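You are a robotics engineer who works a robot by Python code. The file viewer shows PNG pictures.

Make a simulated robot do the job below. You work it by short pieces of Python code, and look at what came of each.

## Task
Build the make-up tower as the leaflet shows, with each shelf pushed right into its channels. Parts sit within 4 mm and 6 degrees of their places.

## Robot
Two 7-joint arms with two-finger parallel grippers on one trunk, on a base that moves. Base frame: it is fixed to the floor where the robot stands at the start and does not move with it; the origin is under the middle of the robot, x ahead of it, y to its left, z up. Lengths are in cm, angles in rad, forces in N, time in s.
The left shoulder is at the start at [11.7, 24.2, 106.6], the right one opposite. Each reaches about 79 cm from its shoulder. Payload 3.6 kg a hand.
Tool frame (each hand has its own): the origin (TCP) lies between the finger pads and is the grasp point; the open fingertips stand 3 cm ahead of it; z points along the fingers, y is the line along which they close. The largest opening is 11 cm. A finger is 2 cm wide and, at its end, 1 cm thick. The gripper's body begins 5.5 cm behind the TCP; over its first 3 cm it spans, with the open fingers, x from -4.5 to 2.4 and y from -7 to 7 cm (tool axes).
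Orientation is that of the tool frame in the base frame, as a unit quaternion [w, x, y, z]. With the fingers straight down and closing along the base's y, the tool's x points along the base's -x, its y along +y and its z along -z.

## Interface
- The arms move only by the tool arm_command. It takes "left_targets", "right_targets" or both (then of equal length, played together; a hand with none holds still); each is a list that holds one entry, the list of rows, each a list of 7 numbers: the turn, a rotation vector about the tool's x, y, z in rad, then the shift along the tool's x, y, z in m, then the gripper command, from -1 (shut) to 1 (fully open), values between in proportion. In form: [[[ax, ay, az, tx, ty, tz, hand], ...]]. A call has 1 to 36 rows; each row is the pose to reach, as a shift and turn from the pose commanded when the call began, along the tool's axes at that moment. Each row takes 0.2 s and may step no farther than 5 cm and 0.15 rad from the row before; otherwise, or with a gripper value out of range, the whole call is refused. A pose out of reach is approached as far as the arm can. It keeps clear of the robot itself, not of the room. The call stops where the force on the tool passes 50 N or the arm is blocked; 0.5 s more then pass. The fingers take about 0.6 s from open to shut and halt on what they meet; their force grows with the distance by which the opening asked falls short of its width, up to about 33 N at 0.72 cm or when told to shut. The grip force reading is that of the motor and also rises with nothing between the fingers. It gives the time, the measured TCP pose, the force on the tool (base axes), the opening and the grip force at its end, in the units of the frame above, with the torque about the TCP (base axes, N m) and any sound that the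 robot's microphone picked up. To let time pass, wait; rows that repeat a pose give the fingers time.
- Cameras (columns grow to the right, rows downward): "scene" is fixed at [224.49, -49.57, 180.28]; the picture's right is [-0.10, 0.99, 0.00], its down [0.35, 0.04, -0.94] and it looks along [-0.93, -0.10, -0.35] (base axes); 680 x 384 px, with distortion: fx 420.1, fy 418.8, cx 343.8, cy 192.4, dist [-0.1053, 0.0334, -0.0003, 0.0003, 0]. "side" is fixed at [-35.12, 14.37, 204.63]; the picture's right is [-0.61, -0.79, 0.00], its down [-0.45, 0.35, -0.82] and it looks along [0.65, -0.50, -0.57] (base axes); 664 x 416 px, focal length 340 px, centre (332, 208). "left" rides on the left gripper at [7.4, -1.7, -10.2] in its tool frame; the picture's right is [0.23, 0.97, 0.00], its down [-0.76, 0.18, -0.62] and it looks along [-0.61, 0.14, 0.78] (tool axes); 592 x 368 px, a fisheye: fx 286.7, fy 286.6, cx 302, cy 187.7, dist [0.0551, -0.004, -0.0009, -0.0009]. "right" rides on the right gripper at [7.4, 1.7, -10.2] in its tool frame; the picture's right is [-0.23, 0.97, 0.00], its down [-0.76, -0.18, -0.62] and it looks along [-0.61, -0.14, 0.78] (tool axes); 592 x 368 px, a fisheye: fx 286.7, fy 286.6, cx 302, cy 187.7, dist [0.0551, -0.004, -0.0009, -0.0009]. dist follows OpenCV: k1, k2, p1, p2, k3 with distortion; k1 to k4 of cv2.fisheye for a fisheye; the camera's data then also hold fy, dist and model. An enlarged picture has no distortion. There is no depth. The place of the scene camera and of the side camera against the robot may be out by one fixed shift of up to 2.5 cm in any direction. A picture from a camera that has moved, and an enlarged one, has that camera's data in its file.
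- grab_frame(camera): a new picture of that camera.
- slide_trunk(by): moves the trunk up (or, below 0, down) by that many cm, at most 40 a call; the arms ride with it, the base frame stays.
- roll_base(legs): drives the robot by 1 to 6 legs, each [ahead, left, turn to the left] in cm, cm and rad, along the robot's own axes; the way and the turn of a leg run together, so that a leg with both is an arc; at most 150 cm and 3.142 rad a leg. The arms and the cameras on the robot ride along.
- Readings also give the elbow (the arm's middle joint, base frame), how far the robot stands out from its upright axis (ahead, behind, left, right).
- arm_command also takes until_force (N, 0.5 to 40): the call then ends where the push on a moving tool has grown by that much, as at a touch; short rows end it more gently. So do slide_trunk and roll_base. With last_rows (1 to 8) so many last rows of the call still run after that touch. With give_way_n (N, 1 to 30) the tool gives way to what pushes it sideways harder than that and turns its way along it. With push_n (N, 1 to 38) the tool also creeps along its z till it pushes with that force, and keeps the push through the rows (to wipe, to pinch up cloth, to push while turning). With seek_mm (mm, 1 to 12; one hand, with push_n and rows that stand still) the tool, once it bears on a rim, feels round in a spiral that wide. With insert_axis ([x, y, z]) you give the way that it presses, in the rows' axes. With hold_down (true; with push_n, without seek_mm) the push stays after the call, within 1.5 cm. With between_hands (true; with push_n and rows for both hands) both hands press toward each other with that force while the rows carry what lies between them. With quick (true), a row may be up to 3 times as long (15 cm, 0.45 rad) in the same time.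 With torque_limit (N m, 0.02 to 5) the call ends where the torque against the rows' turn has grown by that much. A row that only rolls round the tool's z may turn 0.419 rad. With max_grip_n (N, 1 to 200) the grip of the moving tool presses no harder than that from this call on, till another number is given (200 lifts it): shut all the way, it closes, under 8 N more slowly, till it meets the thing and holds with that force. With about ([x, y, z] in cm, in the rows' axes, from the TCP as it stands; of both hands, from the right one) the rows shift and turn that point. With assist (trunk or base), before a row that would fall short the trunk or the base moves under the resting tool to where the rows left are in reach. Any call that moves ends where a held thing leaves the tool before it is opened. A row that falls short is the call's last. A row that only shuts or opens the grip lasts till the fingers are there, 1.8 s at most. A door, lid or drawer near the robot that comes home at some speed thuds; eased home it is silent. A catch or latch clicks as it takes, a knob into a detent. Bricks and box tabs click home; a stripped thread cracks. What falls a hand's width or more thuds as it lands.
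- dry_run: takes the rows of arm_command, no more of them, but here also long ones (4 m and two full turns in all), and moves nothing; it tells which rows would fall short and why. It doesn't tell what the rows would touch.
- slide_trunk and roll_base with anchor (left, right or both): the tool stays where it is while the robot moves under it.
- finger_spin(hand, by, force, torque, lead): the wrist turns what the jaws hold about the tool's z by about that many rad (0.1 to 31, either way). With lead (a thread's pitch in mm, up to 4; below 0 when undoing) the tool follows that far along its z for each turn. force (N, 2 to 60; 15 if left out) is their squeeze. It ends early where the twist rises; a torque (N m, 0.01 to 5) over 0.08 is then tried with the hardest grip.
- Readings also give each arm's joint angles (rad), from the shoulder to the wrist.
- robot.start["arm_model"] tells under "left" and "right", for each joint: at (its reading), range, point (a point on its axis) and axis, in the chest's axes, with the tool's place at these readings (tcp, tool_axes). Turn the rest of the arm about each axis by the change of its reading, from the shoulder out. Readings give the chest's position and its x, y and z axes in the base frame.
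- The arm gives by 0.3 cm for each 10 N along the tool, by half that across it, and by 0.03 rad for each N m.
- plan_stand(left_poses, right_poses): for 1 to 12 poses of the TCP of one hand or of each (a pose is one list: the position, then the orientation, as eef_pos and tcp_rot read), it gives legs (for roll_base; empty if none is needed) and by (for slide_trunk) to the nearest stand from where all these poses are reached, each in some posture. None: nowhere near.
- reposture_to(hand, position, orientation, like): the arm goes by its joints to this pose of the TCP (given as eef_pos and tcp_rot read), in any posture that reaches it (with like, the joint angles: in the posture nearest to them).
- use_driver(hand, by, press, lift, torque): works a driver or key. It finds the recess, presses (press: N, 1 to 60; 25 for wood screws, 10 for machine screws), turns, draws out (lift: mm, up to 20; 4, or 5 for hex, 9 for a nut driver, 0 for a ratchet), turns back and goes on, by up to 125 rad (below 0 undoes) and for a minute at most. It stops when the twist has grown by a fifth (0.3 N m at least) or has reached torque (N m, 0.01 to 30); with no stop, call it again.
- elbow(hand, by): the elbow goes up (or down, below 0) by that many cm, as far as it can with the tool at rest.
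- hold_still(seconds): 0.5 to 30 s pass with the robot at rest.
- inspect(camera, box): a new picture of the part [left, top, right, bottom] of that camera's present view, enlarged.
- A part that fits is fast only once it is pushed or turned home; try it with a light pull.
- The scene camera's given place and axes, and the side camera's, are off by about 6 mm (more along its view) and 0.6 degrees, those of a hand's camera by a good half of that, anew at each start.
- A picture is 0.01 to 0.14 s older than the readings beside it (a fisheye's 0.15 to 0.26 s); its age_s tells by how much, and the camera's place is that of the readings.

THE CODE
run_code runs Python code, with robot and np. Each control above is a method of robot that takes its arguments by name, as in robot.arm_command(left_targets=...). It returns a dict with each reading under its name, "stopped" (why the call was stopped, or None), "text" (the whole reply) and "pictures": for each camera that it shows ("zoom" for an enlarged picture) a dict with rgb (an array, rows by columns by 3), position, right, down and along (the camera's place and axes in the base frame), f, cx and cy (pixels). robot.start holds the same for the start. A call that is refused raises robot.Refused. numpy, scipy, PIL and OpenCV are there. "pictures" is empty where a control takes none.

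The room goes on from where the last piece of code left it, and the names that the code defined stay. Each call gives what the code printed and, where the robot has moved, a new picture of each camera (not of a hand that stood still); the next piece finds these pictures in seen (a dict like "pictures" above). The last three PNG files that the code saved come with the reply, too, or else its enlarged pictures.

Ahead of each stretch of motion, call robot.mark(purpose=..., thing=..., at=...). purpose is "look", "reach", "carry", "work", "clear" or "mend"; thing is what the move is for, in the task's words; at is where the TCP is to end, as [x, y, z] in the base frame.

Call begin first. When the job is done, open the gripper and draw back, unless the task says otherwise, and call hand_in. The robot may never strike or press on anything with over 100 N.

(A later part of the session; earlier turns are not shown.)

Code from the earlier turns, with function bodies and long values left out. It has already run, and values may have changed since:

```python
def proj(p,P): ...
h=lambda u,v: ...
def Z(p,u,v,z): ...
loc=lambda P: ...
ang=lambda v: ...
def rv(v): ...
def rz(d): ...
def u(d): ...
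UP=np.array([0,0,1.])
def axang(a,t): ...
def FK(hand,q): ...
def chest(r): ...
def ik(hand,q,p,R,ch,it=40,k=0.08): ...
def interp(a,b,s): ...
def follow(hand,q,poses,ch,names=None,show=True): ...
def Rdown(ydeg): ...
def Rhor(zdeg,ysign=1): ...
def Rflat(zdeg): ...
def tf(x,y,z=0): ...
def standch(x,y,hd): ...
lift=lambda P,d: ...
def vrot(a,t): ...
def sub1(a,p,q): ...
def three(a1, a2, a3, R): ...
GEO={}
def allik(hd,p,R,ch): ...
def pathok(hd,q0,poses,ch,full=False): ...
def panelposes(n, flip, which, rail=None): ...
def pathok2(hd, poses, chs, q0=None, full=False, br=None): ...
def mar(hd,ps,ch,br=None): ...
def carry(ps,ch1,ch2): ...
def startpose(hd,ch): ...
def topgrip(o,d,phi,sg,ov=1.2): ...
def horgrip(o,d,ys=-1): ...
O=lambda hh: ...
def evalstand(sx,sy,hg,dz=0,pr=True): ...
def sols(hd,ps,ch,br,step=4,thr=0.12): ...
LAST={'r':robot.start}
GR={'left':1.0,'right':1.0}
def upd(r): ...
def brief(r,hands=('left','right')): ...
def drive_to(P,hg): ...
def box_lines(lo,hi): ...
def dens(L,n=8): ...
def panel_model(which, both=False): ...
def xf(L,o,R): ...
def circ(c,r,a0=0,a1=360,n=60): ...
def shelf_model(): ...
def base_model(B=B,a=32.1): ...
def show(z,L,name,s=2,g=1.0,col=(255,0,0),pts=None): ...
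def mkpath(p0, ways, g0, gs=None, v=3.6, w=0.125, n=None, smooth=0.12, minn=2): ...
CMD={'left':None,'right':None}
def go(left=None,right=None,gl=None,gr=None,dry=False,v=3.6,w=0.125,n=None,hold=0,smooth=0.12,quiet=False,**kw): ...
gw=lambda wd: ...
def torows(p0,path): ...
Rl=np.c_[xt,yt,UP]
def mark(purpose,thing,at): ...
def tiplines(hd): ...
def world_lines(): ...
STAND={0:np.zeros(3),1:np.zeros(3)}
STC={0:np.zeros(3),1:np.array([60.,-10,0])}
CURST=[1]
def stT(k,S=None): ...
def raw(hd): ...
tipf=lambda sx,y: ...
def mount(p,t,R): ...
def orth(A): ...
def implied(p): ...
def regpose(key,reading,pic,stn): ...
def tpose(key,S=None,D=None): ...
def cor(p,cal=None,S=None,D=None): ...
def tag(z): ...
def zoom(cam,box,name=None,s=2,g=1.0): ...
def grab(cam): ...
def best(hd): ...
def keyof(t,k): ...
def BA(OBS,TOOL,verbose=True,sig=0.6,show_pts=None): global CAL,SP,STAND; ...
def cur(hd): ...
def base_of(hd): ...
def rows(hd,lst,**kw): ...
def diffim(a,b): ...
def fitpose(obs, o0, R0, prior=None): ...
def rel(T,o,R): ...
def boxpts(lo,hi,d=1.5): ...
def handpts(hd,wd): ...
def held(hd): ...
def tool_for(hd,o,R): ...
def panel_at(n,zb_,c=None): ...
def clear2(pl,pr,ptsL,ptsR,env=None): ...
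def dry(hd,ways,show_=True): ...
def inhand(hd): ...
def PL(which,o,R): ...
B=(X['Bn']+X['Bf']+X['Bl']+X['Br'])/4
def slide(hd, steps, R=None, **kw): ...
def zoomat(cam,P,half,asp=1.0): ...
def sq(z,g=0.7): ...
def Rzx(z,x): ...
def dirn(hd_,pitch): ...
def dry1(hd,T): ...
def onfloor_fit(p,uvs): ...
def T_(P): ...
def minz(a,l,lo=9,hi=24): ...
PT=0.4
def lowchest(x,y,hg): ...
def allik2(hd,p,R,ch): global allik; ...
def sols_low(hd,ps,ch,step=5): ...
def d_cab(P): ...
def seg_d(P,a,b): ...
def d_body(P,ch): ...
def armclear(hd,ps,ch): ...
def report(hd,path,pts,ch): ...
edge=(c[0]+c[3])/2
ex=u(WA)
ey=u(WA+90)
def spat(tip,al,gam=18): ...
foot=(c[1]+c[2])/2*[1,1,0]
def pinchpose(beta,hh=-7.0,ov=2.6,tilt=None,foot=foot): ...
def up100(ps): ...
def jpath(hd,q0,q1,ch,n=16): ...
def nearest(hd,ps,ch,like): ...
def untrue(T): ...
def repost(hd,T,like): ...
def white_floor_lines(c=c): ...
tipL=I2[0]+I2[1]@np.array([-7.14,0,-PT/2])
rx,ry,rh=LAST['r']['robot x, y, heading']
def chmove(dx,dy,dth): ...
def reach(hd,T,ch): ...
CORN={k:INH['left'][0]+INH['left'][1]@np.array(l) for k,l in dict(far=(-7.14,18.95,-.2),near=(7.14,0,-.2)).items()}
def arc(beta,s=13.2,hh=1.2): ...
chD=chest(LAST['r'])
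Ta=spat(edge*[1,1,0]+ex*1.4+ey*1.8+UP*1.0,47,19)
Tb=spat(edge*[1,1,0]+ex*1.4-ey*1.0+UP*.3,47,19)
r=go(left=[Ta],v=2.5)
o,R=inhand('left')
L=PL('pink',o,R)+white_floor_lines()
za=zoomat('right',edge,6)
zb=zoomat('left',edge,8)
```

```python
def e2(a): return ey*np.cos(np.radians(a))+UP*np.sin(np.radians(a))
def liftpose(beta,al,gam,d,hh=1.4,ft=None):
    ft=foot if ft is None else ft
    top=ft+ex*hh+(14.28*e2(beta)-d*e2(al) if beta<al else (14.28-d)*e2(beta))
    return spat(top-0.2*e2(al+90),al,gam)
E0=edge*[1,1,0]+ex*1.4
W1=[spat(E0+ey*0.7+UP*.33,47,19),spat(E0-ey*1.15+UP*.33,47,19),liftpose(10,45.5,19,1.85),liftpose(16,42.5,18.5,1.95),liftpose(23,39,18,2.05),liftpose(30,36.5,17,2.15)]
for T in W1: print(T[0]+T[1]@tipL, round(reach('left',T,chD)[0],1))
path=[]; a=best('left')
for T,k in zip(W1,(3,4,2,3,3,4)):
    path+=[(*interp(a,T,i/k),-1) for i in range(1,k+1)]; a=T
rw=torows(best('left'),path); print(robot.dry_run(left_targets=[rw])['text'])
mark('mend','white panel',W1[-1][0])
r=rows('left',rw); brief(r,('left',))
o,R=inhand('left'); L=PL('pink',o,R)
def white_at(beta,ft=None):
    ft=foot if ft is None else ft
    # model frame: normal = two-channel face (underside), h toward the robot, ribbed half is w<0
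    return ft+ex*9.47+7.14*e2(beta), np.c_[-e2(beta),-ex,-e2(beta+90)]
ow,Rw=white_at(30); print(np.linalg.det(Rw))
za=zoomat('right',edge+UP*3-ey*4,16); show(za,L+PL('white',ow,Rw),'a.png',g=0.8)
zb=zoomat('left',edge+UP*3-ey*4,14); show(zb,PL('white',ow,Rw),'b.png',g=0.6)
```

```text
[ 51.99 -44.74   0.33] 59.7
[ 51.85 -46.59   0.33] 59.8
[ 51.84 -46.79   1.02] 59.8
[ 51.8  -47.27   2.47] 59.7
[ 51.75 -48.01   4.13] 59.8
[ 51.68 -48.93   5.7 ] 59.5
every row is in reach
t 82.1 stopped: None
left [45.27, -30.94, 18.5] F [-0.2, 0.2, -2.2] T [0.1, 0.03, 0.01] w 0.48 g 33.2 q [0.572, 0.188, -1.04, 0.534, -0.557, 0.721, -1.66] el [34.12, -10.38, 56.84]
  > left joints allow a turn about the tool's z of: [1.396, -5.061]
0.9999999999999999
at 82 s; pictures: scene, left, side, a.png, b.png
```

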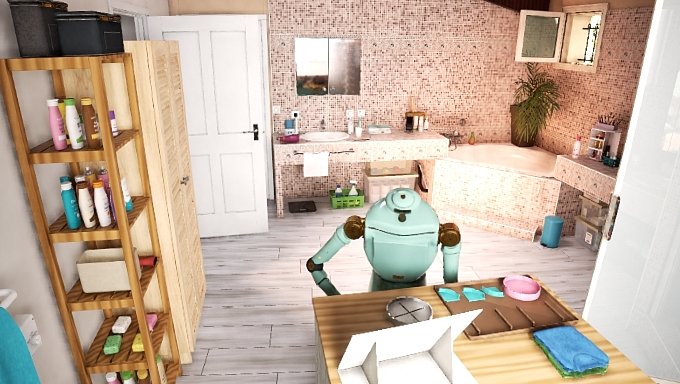

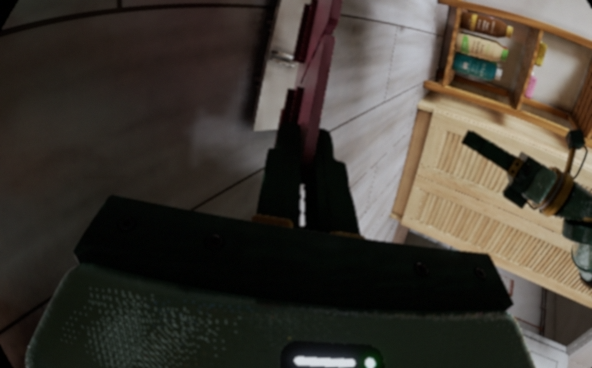

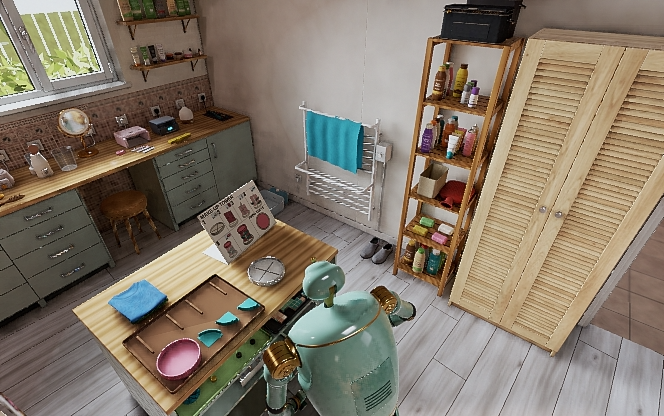

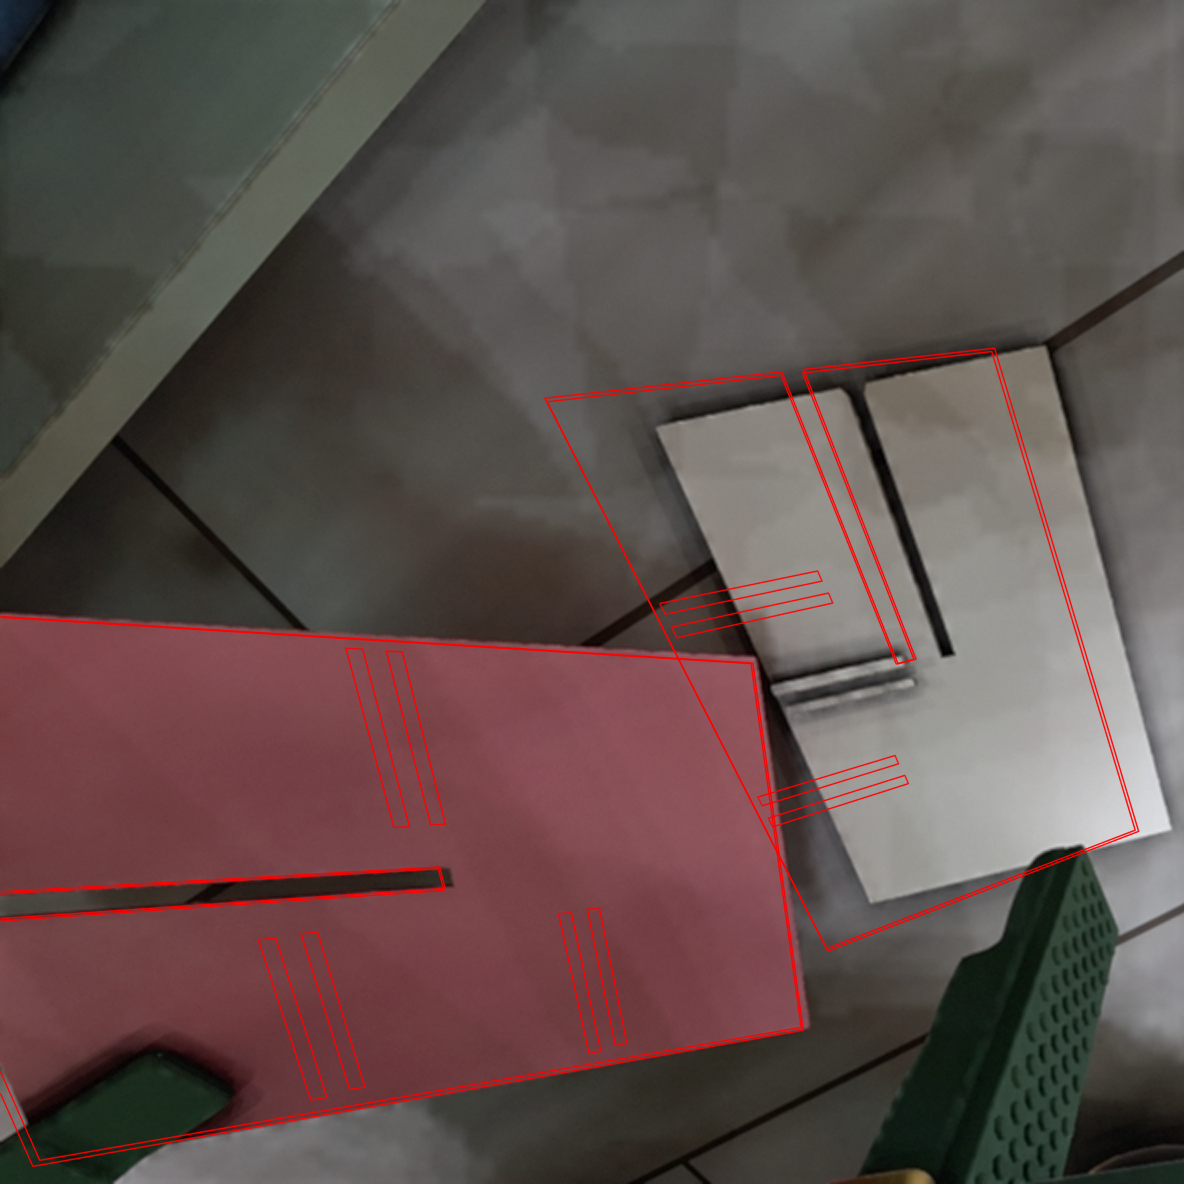

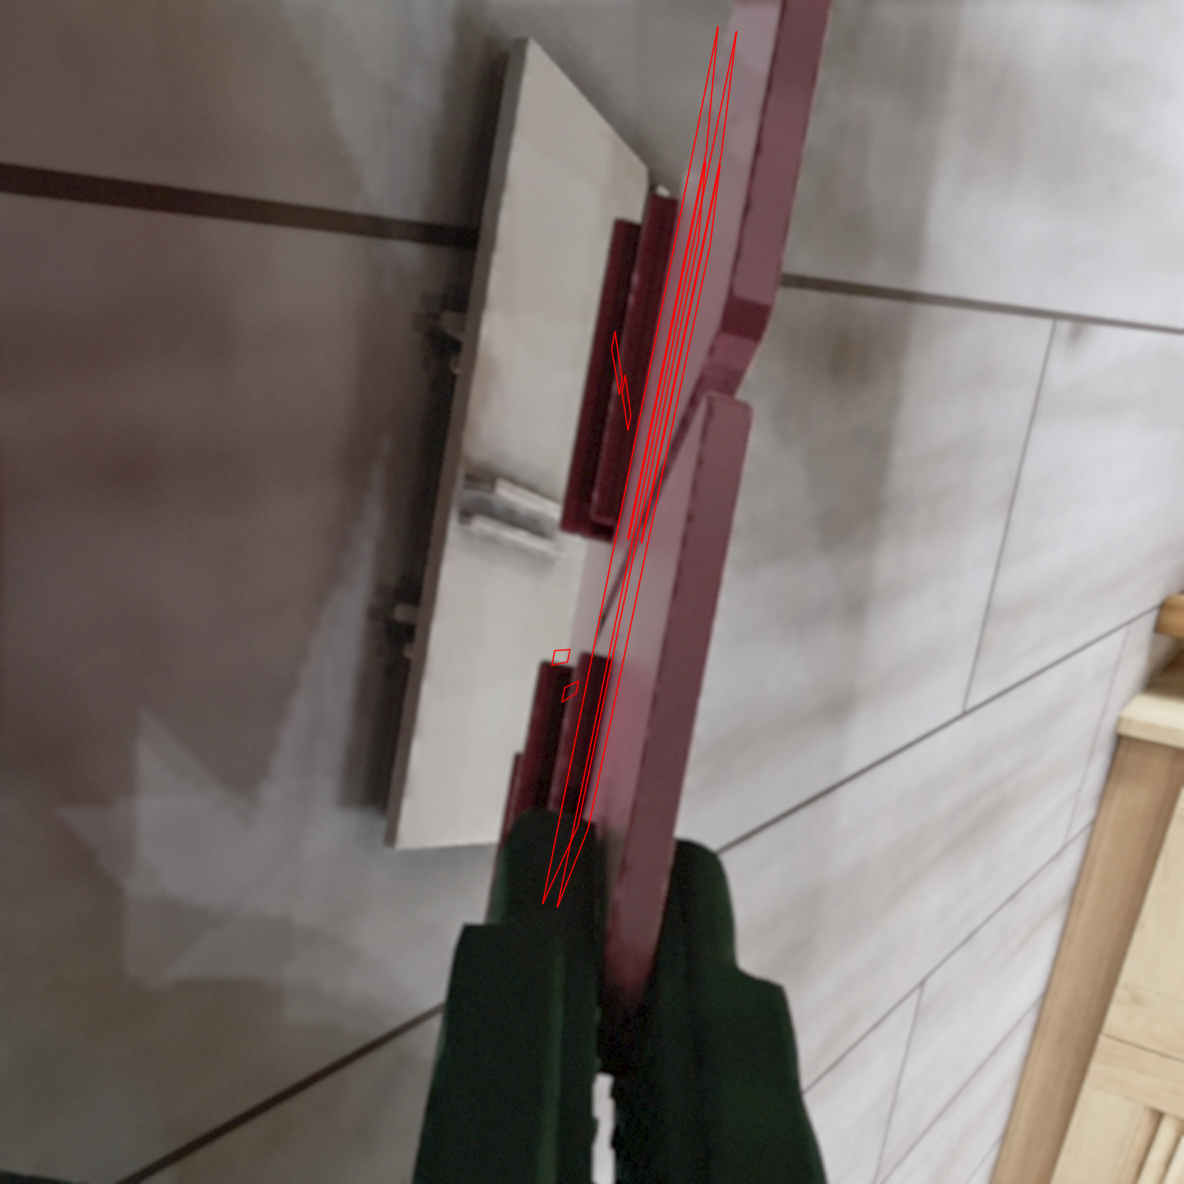

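```python
zc=zoomat('left',edge-ey*2,13); 
def whitefit(obs,b0=6.3,ft=None):
    ow,Rw=white_at(b0,ft); return fitpose(obs,ow,Rw)
obs=[(za,h(657,428),(-7.14,0,-PT)),(za,h(1046,347),(7.14,0,-PT)),(za,h(1170,829),(7.14,18.95,-PT)),(za,h(870,903),(-7.14,18.95,-PT)),
     (zb,h(528,38),(-7.14,0,-PT)),(zb,h(397,849),(-7.14,18.95,-PT)),(zb,h(513,39),(-7.14,0,0)),(zb,h(386,846),(-7.14,18.95,0))]
ow,Rw=whitefit(obs)
for l in [(-7.14,0,0),(-7.14,18.95,0),(7.14,0,0),(7.14,18.95,0),(-1.6,5.95,.95),(-1.6,12.95,.95)]: print(l,ow+Rw@np.array(l))
e1=ow+Rw@np.array([-7.14,9.47,0]); print('edge moved',(e1-edge)@ex,(e1-edge)@ey, 'axis',np.degrees(np.arctan2(-Rw[1,1],-Rw[0,1])))
show(zb,PL('white',ow,Rw),'b.png',g=0.6)
zc=zoomat('left',e1,5); show(zc,[],'c.png',g=0.5)
```

```text
res [ 0.01 -0.19 -0.03 -0.01 -0.02 -0.01 -0.01 -0.04 -0.    0.06  0.01  0.04 -0.    0.01 -0.01  0.02]
(-7.14, 0, 0) [ 59.83 -48.11   1.57]
(-7.14, 18.95, 0) [ 40.96 -46.33   1.69]
(7.14, 0, 0) [ 58.48 -62.21  -0.29]
(7.14, 18.95, 0) [ 39.62 -60.42  -0.16]
(-1.6, 5.95, 0.95) [ 53.39 -52.9   -0.06]
(-1.6, 12.95, 0.95) [ 46.42 -52.24  -0.01]
edge moved -0.002182680241725017 -1.8911602493825541 axis -5.402671458876597
at 82 s; pictures: b.png, c.png
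```

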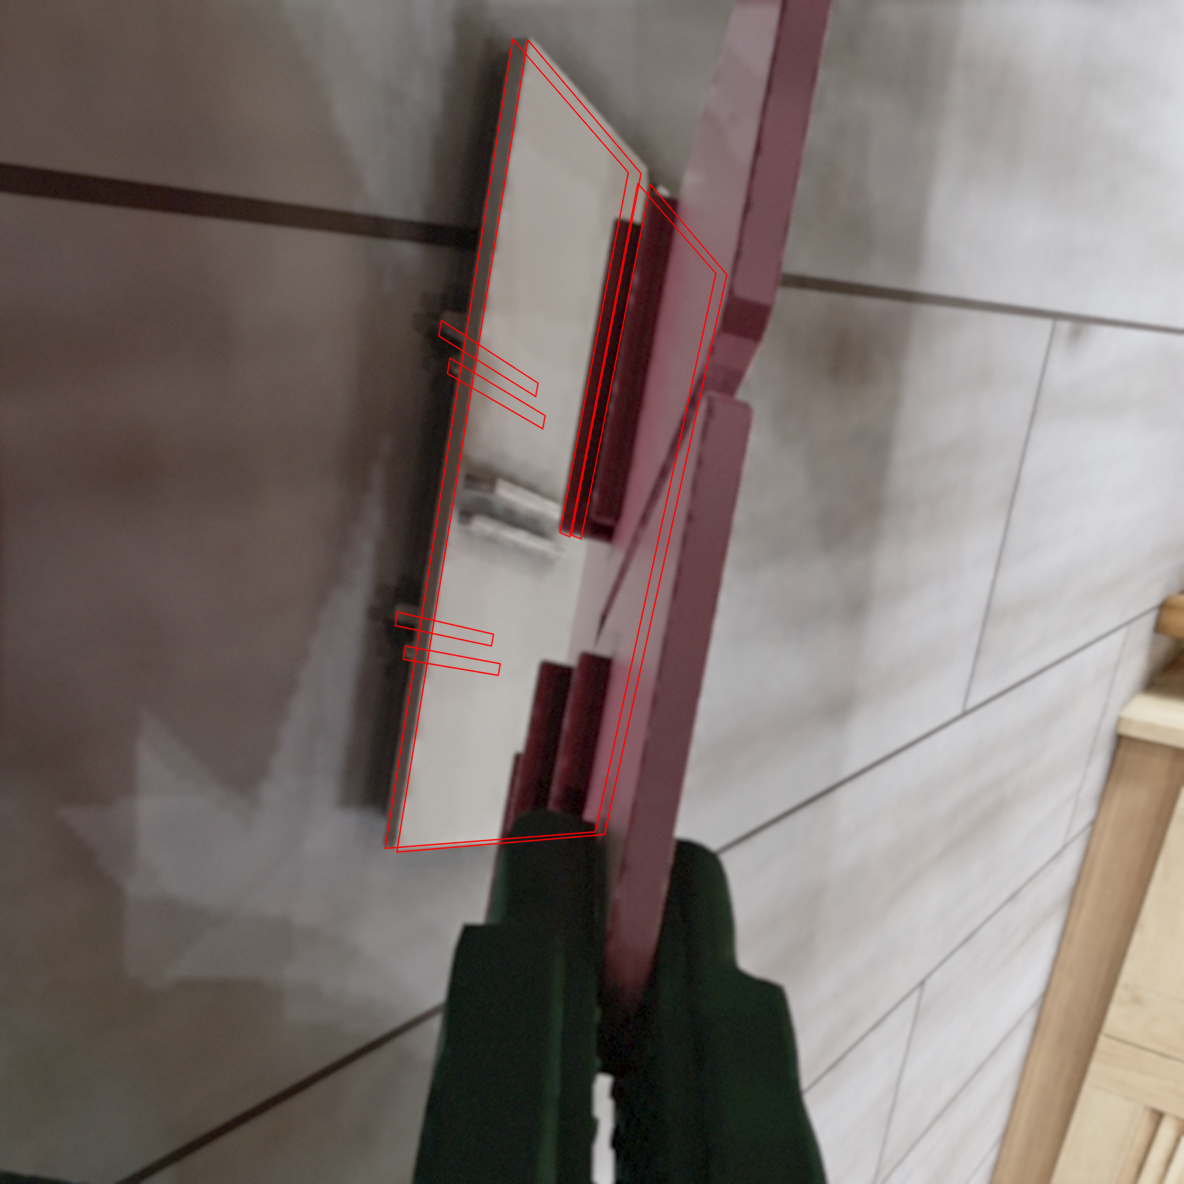

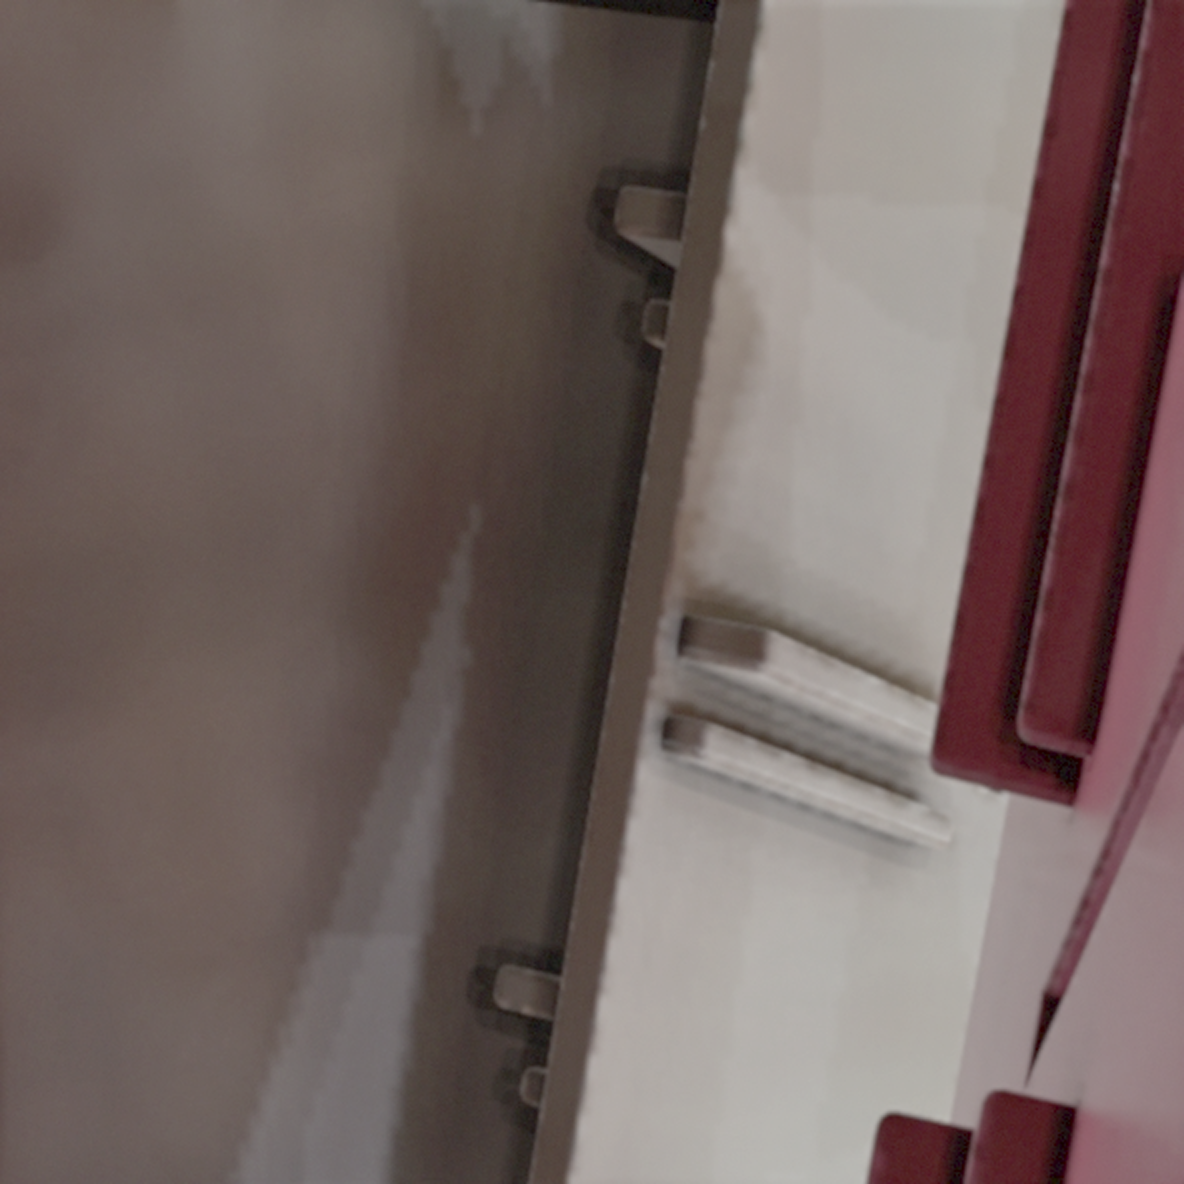

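```python
OW,RW=ow,Rw
leg0=tf(-18.6,-36,0)
za=zoom('right',[200,0,330,60]) if False else None
print(proj(cor(grab('right')),leg0), proj(cor(grab('left')),leg0))
wa=zoom('right',[0,0,592,368]); wb=zoom('left',[0,0,592,368])
show(wa,[dens([tf(-18.6,-37,0),tf(-18.6,20,0)]),dens([tf(-18.6,-37,0),tf(-18.6,-37,10)],3)],'a.png',g=0.7)
show(wb,[dens([tf(-18.6,-37,0),tf(-18.6,0,0)]),dens([tf(-18.6,-37,0),tf(-18.6,-37,10)],3)],'b.png',g=0.6)
ps=grab('side')
for nm,uv in dict(ward1=(900,603),ward2=(1110,710),sh1=(788,548),sh2=(885,590),slip1=(725,518),slip2=(765,528)).items():
    P=Z(ps,*uv,0); print(nm,P,((P-B)@Rl)[:2])
```

```text
[[ 294.17 -139.68]] [[374.47 -51.59]]
ward1 [  43.67 -159.13    0.  ] [ -73.4  -107.52]
ward2 [ -24.6  -176.58    0.  ] [-143.81 -104.85]
sh1 [  89.08 -146.48    0.  ] [ -26.27 -108.28]
sh2 [  51.02 -159.81    0.  ] [ -66.54 -110.25]
slip1 [ 117.96 -137.92    0.  ] [   3.86 -108.28]
slip2 [ 103.09 -147.22    0.  ] [ -13.05 -112.98]
at 82 s; pictures: a.png, b.png
```

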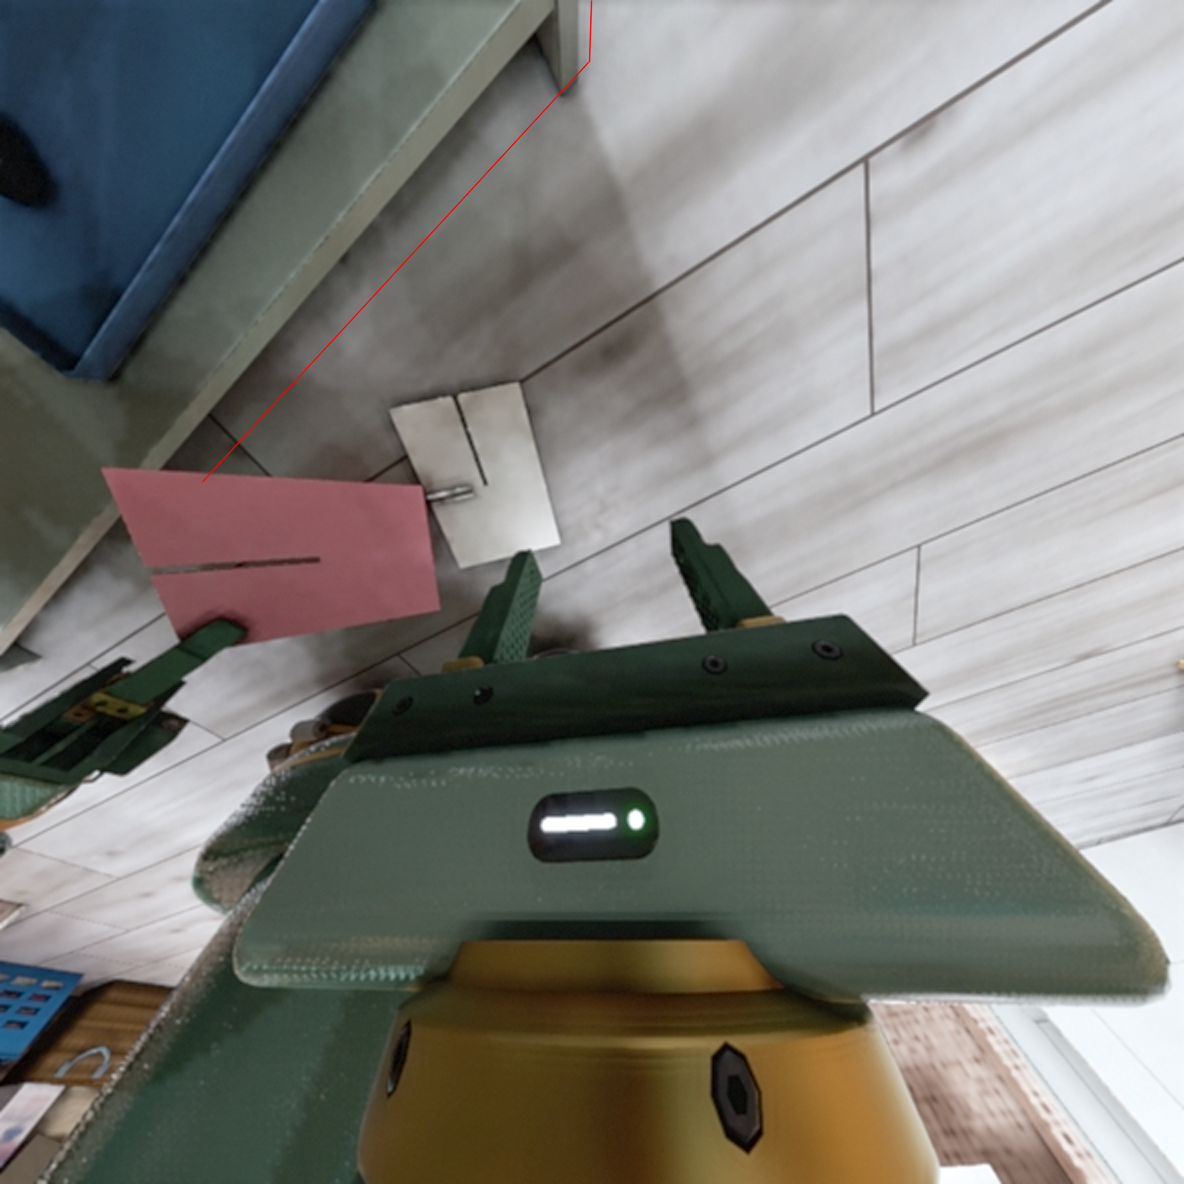

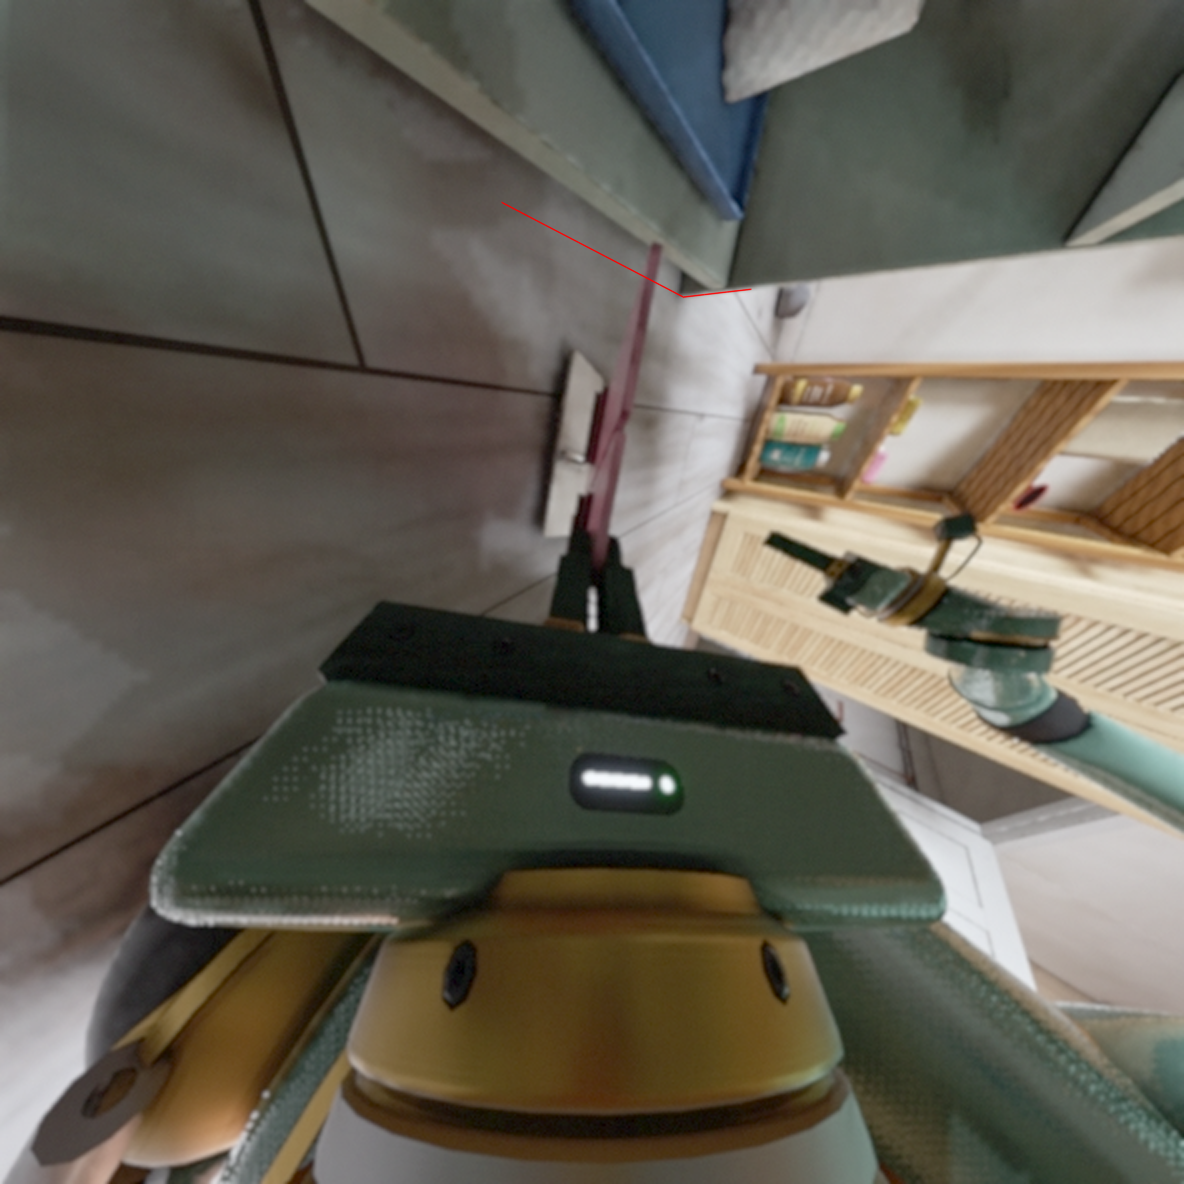

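```python
z1=zoom('right',[240,0,592,30]); z2=zoom('right',[150,0,440,6]); show(z2,[],'a.png',g=0.7)
z3=zoom('left',[290,0,460,6]); show(z3,[],'b.png',g=0.6)
for uv in[(563,93),(577,82),(540,38)]: P=Z(wa,*uv,0); print(uv,P,((P-B)@Rl)[:2])
shl={hd:rz(-np.degrees(LAST['r']['robot x, y, heading'][2]))@(chD[0]+chD[1]@GEO[hd][1][1]-np.r_[LAST['r']['robot x, y, heading'][:2],0]) for hd in('left','right')}; print(shl)
```

```text
(563, 93) [ 75.32 -73.42   0.  ] [-18.71 -34.32]
(577, 82) [ 75.53 -74.69   0.  ] [-18.87 -35.6 ]
(540, 38) [ 78.15 -72.52   0.  ] [-15.74 -34.26]
{'left': array([20.05, 23.85, 88.  ]), 'right': array([ 20.15, -24.49,  88.01])}
at 82 s; pictures: a.png, b.png
```

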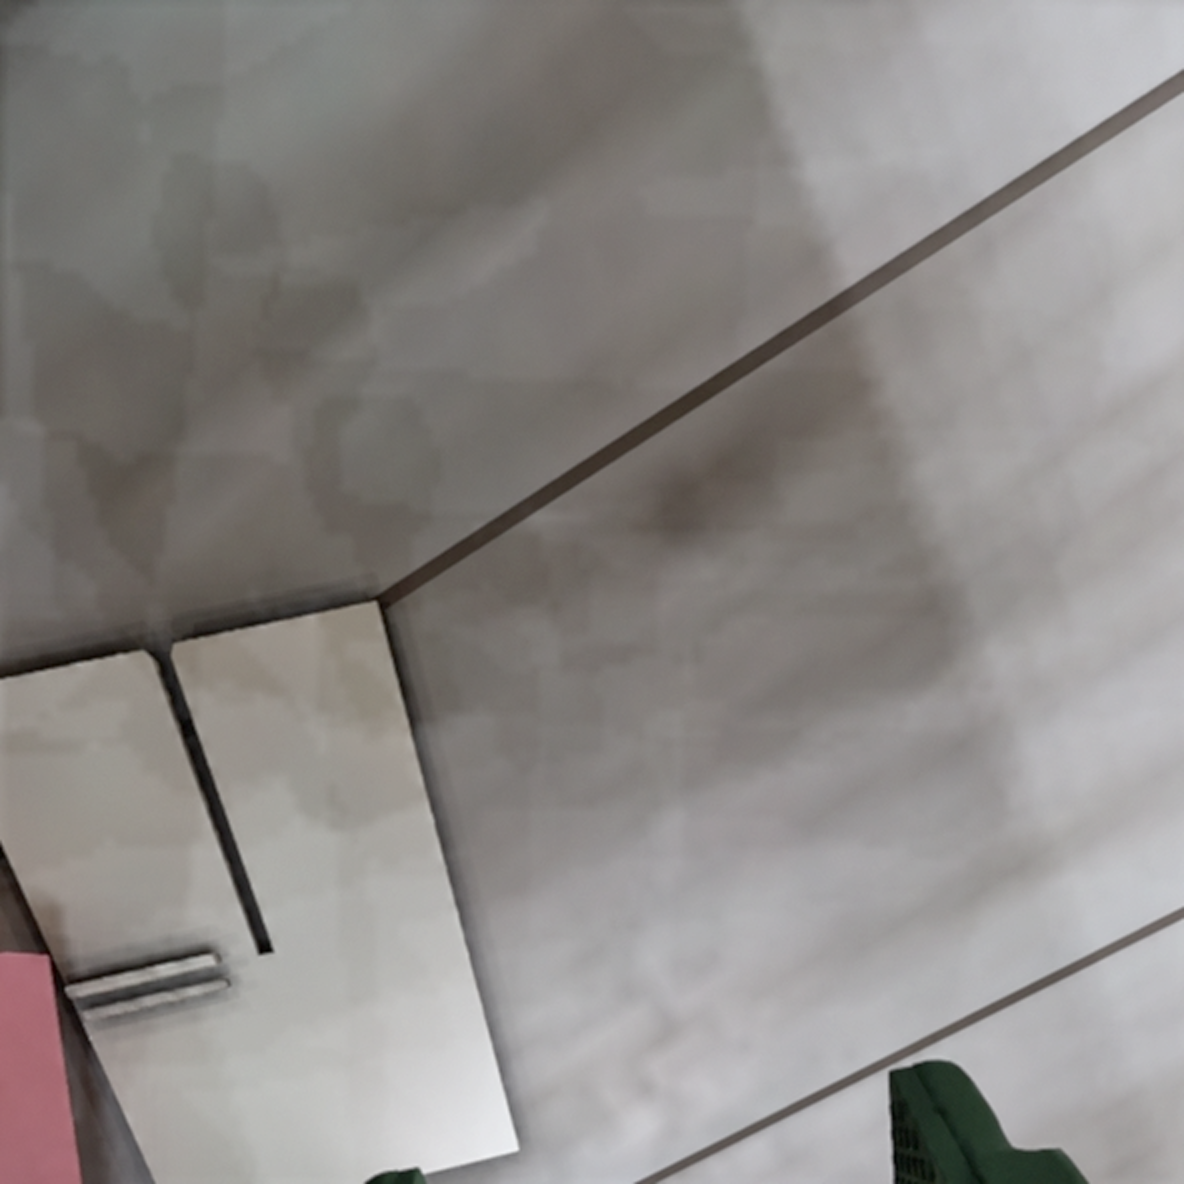

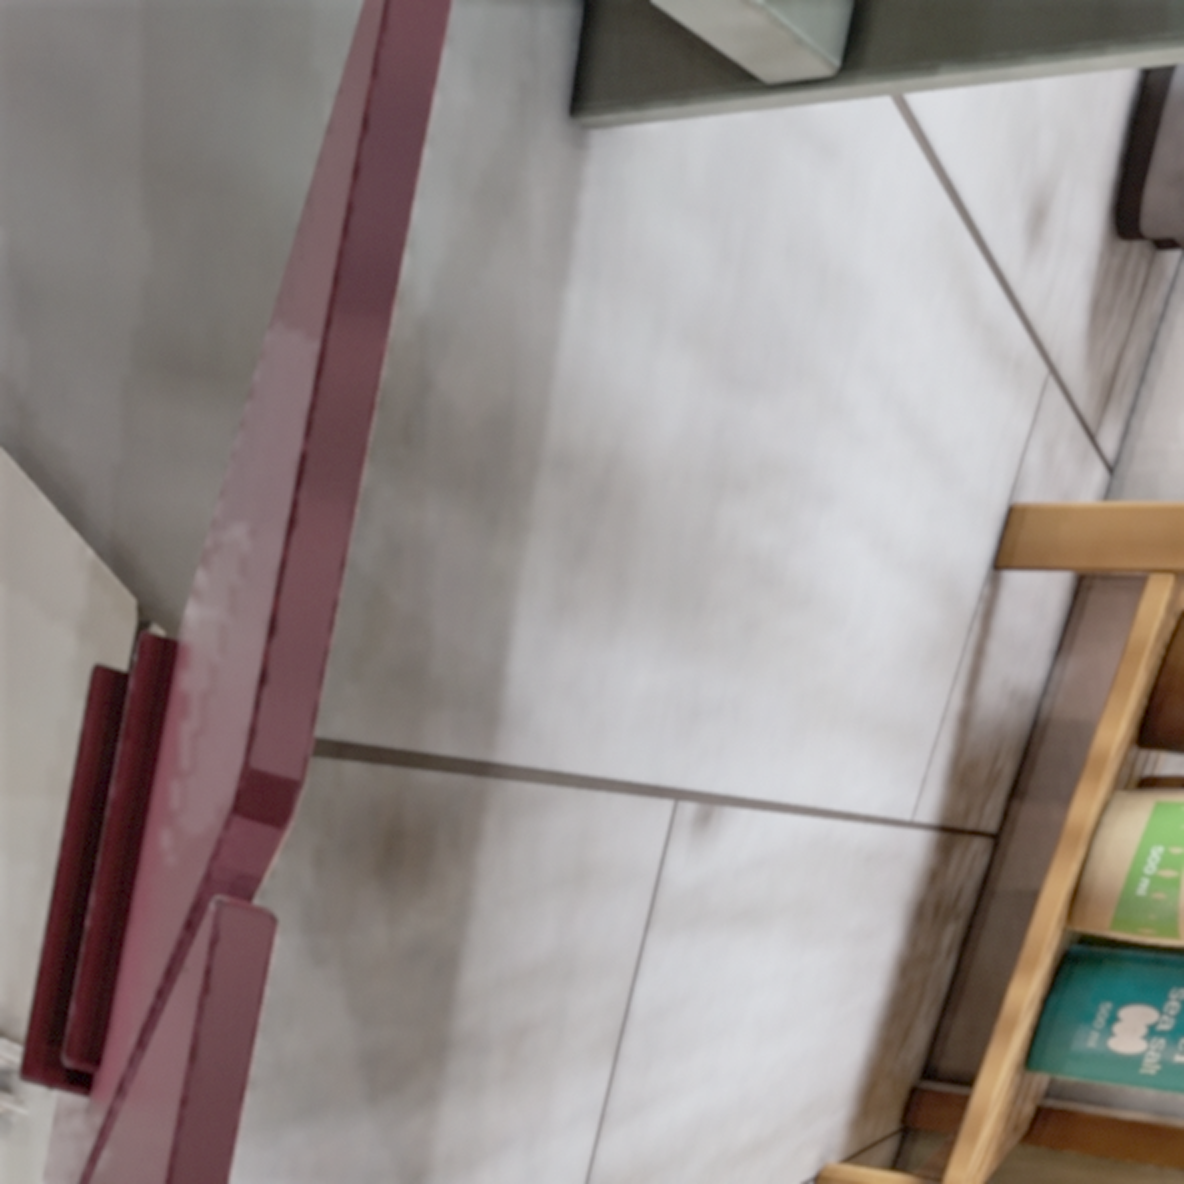

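```python
LEG=tf(-18.75,-35.0,0)
def setwhite(ft,ang):
    global foot,ex,ey
    foot=np.r_[ft[:2],0]; ex=u(ang); ey=u(ang+90)
def pinchpose(beta,hh=-7.5,ov=2.6,tilt=None,gam=0):
    t_=tilt or beta; z=-(e2(t_)*np.cos(np.radians(gam))-ex*np.sin(np.radians(gam)))
    return foot+ex*hh+e2(beta)*(14.3-ov)+0.2*e2(beta+90)-3*z,Rzx(z,ex)
rxy=np.array(LAST['r']['robot x, y, heading']); chL=(rz(-np.degrees(rxy[2]))@(chD[0]-np.r_[rxy[:2],0]),rz(-np.degrees(rxy[2]))@chD[1])
def chat(c,hg): return np.r_[c[:2],0]+rz(hg)@chL[0], rz(hg)@chL[1]
WNOW=((OW+RW@np.array([7.14,9.47,0]))*[1,1,0],-5.4); print(WNOW)
setwhite(LEG,106.5)
HL=handpts('left',0.5); HR=handpts('right',5)
res=[]
for hg in (55,65,75,85,95):
  for xt_ in np.arange(-66,-38,2.):
    for yt_ in np.arange(-80,-56,2.):
        c=tf(xt_,yt_); ch=chat(c,hg)
        rp=reach('right',pinchpose(76,-7.5),ch)[0]
        if rp>59.6: continue
        for gam in (-10,-5,0,5,10,15,20):
            for al in (45,46,47,48,50,52):
                T=spat(foot+ex*1+ey*13.2+UP*.3,al,gam); r0,W=reach('left',T,ch)
                if r0<59.8: break
            else: continue
            nr=T[0]+T[1]@CORN['near']; dn=np.linalg.norm((nr-c)[:2]); dh=np.linalg.norm((T[0]+HL@T[1].T-c)[:,:2],axis=1).min()
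            Tp=pinchpose(76,-7.5); dr=np.linalg.norm((Tp[0]+HR@Tp[1].T-c)[:,:2],axis=1).min()
            res.append((hg,xt_,yt_,gam,al,round(rp,1),round(dn,1),round(dh,1),round(dr,1)))
res=np.array(res); k=(res[:,6]>29)&(res[:,7]>28)&(res[:,8]>28)
for hg in (55,65,75,85,95):
    q=res[k&(res[:,0]==hg)]; print(hg,len(q)); 
    if len(q): print(q[np.argsort(q[:,4]-0.3*q[:,2])][:5])
setwhite(*WNOW)
```

```text
(array([ 49.05, -61.31,  -0.  ]), -5.4)
55 0
65 2
[[ 65.  -66.  -62.  -10.   45.   59.5  32.3  29.8  38.6]
 [ 65.  -64.  -62.  -10.   45.   59.2  30.6  29.2  36.8]]
75 29
[[ 75.  -64.  -64.   -5.   45.   58.1  31.8  28.4  37.7]
 [ 75.  -62.  -64.  -10.   45.   58.   30.3  30.6  36. ]
 [ 75.  -64.  -62.  -10.   46.   57.6  30.7  29.3  36.8]
 [ 75.  -64.  -66.   -5.   45.   58.8  33.1  30.4  38.7]
 [ 75.  -60.  -66.   -5.   45.   58.5  30.1  29.5  35.4]]
85 89
[[ 85.  -58.  -68.    0.   45.   57.5  30.1  28.5  35. ]
 [ 85.  -60.  -66.   -5.   46.   57.   30.2  29.6  35.4]
 [ 85.  -56.  -70.    0.   45.   58.   30.3  30.4  34.8]
 [ 85.  -58.  -70.    0.   45.   58.   31.6  30.5  36.3]
 [ 85.  -54.  -70.   -5.   45.   58.1  29.4  32.9  33.4]]
95 96
[[ 95.  -50.  -74.   10.   45.   57.9  30.3  29.1  33.9]
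 [ 95.  -48.  -74.   10.   45.   58.1  29.5  29.3  32.8]
 [ 95.  -48.  -74.    5.   45.   58.1  29.7  32.   32.8]
 [ 95.  -54.  -72.    5.   46.   57.2  30.8  29.7  34.8]
 [ 95.  -52.  -72.    5.   46.   57.2  29.7  29.7  33.5]]
at 82 s; pictures: none, as the robot has not moved
```

```python
def se2(p,a): M=np.eye(3); M[:2,:2]=rz(a)[:2,:2]; M[:2,2]=p[:2]; return M
def un2(M): return np.r_[M[:2,2],0],np.degrees(np.arctan2(M[1,0],M[0,0]))
def straight(d): return se2([0,-d],0)
def arcm(R_,a,s=6.5): C=se2([R_,s],0); return C@se2([0,0],a)@np.linalg.inv(C)
def pushpose(M,al,gam,hh=0.0,z=0.5,back=0):
    sv=(foot.copy(),np.degrees(np.arctan2(ex[1],ex[0]))); setwhite(*un2(M))
    pen=(1.6-z-0.14)/np.tan(np.radians(al))-0.15
    T=spat(foot+ex*hh+ey*(14.19-pen+back)+UP*z,al,gam); setwhite(*sv); return T
W0=se2(*WNOW); WG=se2(LEG,106.5); TOT=106.5-WNOW[1]; b_=2.5
from scipy.optimize import fsolve
a_,R_=fsolve(lambda x:(W0@straight(x[0])@arcm(x[1],TOT)@straight(b_))[:2,2]-WG[:2,2],[8,13]); print('a,R',a_,R_)
Rn=se2(rxy,np.degrees(rxy[2]))
def d_cab2(P):
    Q=(P-B*[1,1,0])@Rl; d=np.maximum(np.maximum(np.array([-18.8,-35.8,0])-Q,Q-np.array([56,69,76.])),0); return np.linalg.norm(d,axis=-1)
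HP=np.vstack([HL,held('left')])
for hg,cx,cy in[(87,-56,-70),(87,-55,-71),(90,-54,-72),(90,-53,-72),(84,-58,-69)]:
    RG=se2(tf(cx,cy),hg); th_r=hg-np.degrees(rxy[2]); Wm=W0@straight(a_)@arcm(R_,th_r)
    relm=np.linalg.inv(RG)@Wm; rel0=np.linalg.inv(Rn)@W0; print('stand',hg,cx,cy,'rigid rel',un2(relm),'now',un2(rel0),'arm arc',TOT-th_r)
    ch=chat(tf(cx,cy),hg); c=tf(cx,cy)
    for nm,M,al,gm in[('rigid',Wm,46,11),('arc end',W0@straight(a_)@arcm(R_,TOT),46,5),('goal',WG,46,4)]:
        T=pushpose(M,al,gm); P=T[0]+HP@T[1].T; print('   ',nm,'reach',round(reach('left',T,ch)[0],1),'base',round(np.linalg.norm((P-c)[:,:2],axis=1).min(),1),'cab',round(d_cab2(P).min(),1))
    setwhite(LEG,106.5)
    for be,ti,gm in[(72,72,0),(72,72,10),(70,70,10),(76,72,10)]:
        T=pinchpose(be,-7.5,tilt=ti,gam=gm); P=T[0]+HR@T[1].T; print('    pinch',be,ti,gm,round(reach('right',T,ch)[0],1),'base',round(np.linalg.norm((P-c)[:,:2],axis=1).min(),1),'cab',round(d_cab2(P).min(),1))
    setwhite(*WNOW)
```

```text
a,R 7.136627759783629 13.949343474945785
stand 87 -56 -70 rigid rel (array([ 41.48, -16.46,   0.  ]), np.float64(-1.3319996545711466)) now (array([ 41.17, -22.77,   0.  ]), np.float64(-1.3319996545711563)) arm arc 20.831999654571163
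    rigid reach 59.6 base 28.8 cab 20.2
    arc end reach 58.3 base 26.7 cab 15.7
    goal reach 58.7 base 27.2 cab 13.2
    pinch 72 72 0 58.4 base 33.1 cab 3.8
    pinch 72 72 10 57.7 base 30.3 cab 4.2
    pinch 70 70 10 58.1 base 29.5 cab 5.0
    pinch 76 72 10 57.5 base 31.0 cab 3.4
stand 87 -55 -71 rigid rel (array([ 42.08, -15.19,   0.  ]), np.float64(-1.3319996545711466)) now (array([ 41.17, -22.77,   0.  ]), np.float64(-1.3319996545711563)) arm arc 20.831999654571163
    rigid reach 59.8 base 29.5 cab 20.2
    arc end reach 58.2 base 27.7 cab 15.7
    goal reach 58.6 base 28.2 cab 13.2
    pinch 72 72 0 58.7 base 33.2 cab 3.8
    pinch 72 72 10 58.0 base 30.3 cab 4.2
    pinch 70 70 10 58.5 base 29.4 cab 5.0
    pinch 76 72 10 57.8 base 30.9 cab 3.4
stand 90 -54 -72 rigid rel (array([ 42.21, -16.87,   0.  ]), np.float64(-1.3319996545711466)) now (array([ 41.17, -22.77,   0.  ]), np.float64(-1.3319996545711563)) arm arc 17.831999654571163
    rigid reach 59.8 base 29.5 cab 19.6
    arc end reach 58.4 base 28.4 cab 15.7
    goal reach 58.8 base 29.2 cab 13.2
    pinch 72 72 0 58.6 base 33.3 cab 3.8
    pinch 72 72 10 57.9 base 30.3 cab 4.2
    pinch 70 70 10 58.4 base 29.5 cab 5.0
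    pinch 76 72 10 57.7 base 30.8 cab 3.4
stand 90 -53 -72 rigid rel (array([ 41.93, -15.91,   0.  ]), np.float64(-1.3319996545711466)) now (array([ 41.17, -22.77,   0.  ]), np.float64(-1.3319996545711563)) arm arc 17.831999654571163
    rigid reach 59.7 base 29.3 cab 19.6
    arc end reach 58.3 base 27.9 cab 15.7
    goal reach 58.7 base 29.2 cab 13.2
    pinch 72 72 0 58.7 base 32.7 cab 3.8
    pinch 72 72 10 58.0 base 29.6 cab 4.2
    pinch 70 70 10 58.5 base 28.8 cab 5.0
    pinch 76 72 10 57.7 base 30.1 cab 3.4
stand 84 -58 -69 rigid rel (array([ 41.78, -15.77,   0.  ]), np.float64(-1.331999654571163)) now (array([ 41.17, -22.77,   0.  ]), np.float64(-1.3319996545711563)) arm arc 23.831999654571163
    rigid reach 59.7 base 29.1 cab 20.7
    arc end reach 58.3 base 25.7 cab 15.7
    goal reach 58.7 base 26.4 cab 13.2
    pinch 72 72 0 58.5 base 33.8 cab 3.8
    pinch 72 72 10 57.8 base 31.3 cab 4.2
    pinch 70 70 10 58.2 base 30.4 cab 5.0
    pinch 76 72 10 57.6 base 31.9 cab 3.4
at 82 s; pictures: none, as the robot has not moved
```

```python
RG=se2(tf(-55,-71.5),88); th_r=88-np.degrees(rxy[2]); Wm=W0@straight(a_)@arcm(R_,th_r)
relm=np.linalg.inv(RG)@Wm; print(un2(relm))
def se3(M): return np.r_[M[:2,2],0],rz(un2(M)[1])
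def xT(M,T): t,Rm=se3(M); return t+Rm@T[0],Rm@T[1]
Tpush=pushpose(Rn@relm,47,18,hh=1.2,z=0.55)
setwhite(LEG,106.5); Tp=pinchpose(72,-7.5,gam=8); setwhite(*WNOW)
Tsb=xT(Rn@np.linalg.inv(RG),(Tp[0]-14*Tp[1][:,2],Tp[1]))
print(Tpush[0]+Tpush[1]@tipL,reach('left',Tpush,chD)[0],Tsb[0],reach('right',Tsb,chD)[0])
TL=best('left'); mid=interp(TL,Tpush,0.55); mid=(mid[0]+UP*1.0,mid[1])
pl_=mkpath(TL,[mid,Tpush],-1,None,3.0,0.1,8); pr_=mkpath(best('right'),[Tsb],GR['right'],[gw(5)],3.0,0.1,8)
print([(p+R@tipL).round(1).tolist() for p,R,_ in pl_])
print('cab',[round(d_cab2(p+HP@R.T).min(),1) for p,R,_ in pl_]); print('base',[round(np.linalg.norm((p+HP@R.T-np.r_[rxy[:2],0])[:,:2],axis=1).min(),1) for p,R,_ in pl_],[round(np.linalg.norm((p+HR@R.T-np.r_[rxy[:2],0])[:,:2],axis=1).min(),1) for p,R,_ in pr_])
print(clear2(pl_,pr_,HP,HR)[:,0])
go(left=[mid,Tpush],right=[Tsb],gr=[gw(5)],n=8,dry=True);
```

```text
(array([ 42.39, -16.01,   0.  ]), np.float64(-1.3319996545711523))
[ 53.21 -41.34   0.55] 59.52741117188863 [ 42.28 -55.79  27.2 ] 45.41301959308584
[[51.6, -48.5, 5.4], [51.8, -47.6, 5.0], [52.1, -46.2, 4.4], [52.4, -44.8, 3.6], [52.7, -43.5, 2.6], [53.0, -42.3, 1.5], [53.2, -41.6, 0.8], [53.2, -41.3, 0.6]]
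cab [np.float64(5.1), np.float64(4.7), np.float64(4.2), np.float64(3.6), np.float64(3.1), np.float64(2.7), np.float64(2.4), np.float64(2.3)]
base [np.float64(29.8), np.float64(29.8), np.float64(29.8), np.float64(29.9), np.float64(30.0), np.float64(30.1), np.float64(30.2), np.float64(30.3)] [np.float64(36.5), np.float64(35.3), np.float64(33.5), np.float64(31.6), np.float64(29.8), np.float64(28.1), np.float64(27.1), np.float64(26.8)]
[23.08 23.21 23.43 23.67 23.89 23.6  22.87 22.64]
8 rows: every row is in reach
at 82 s; pictures: scene, side
```

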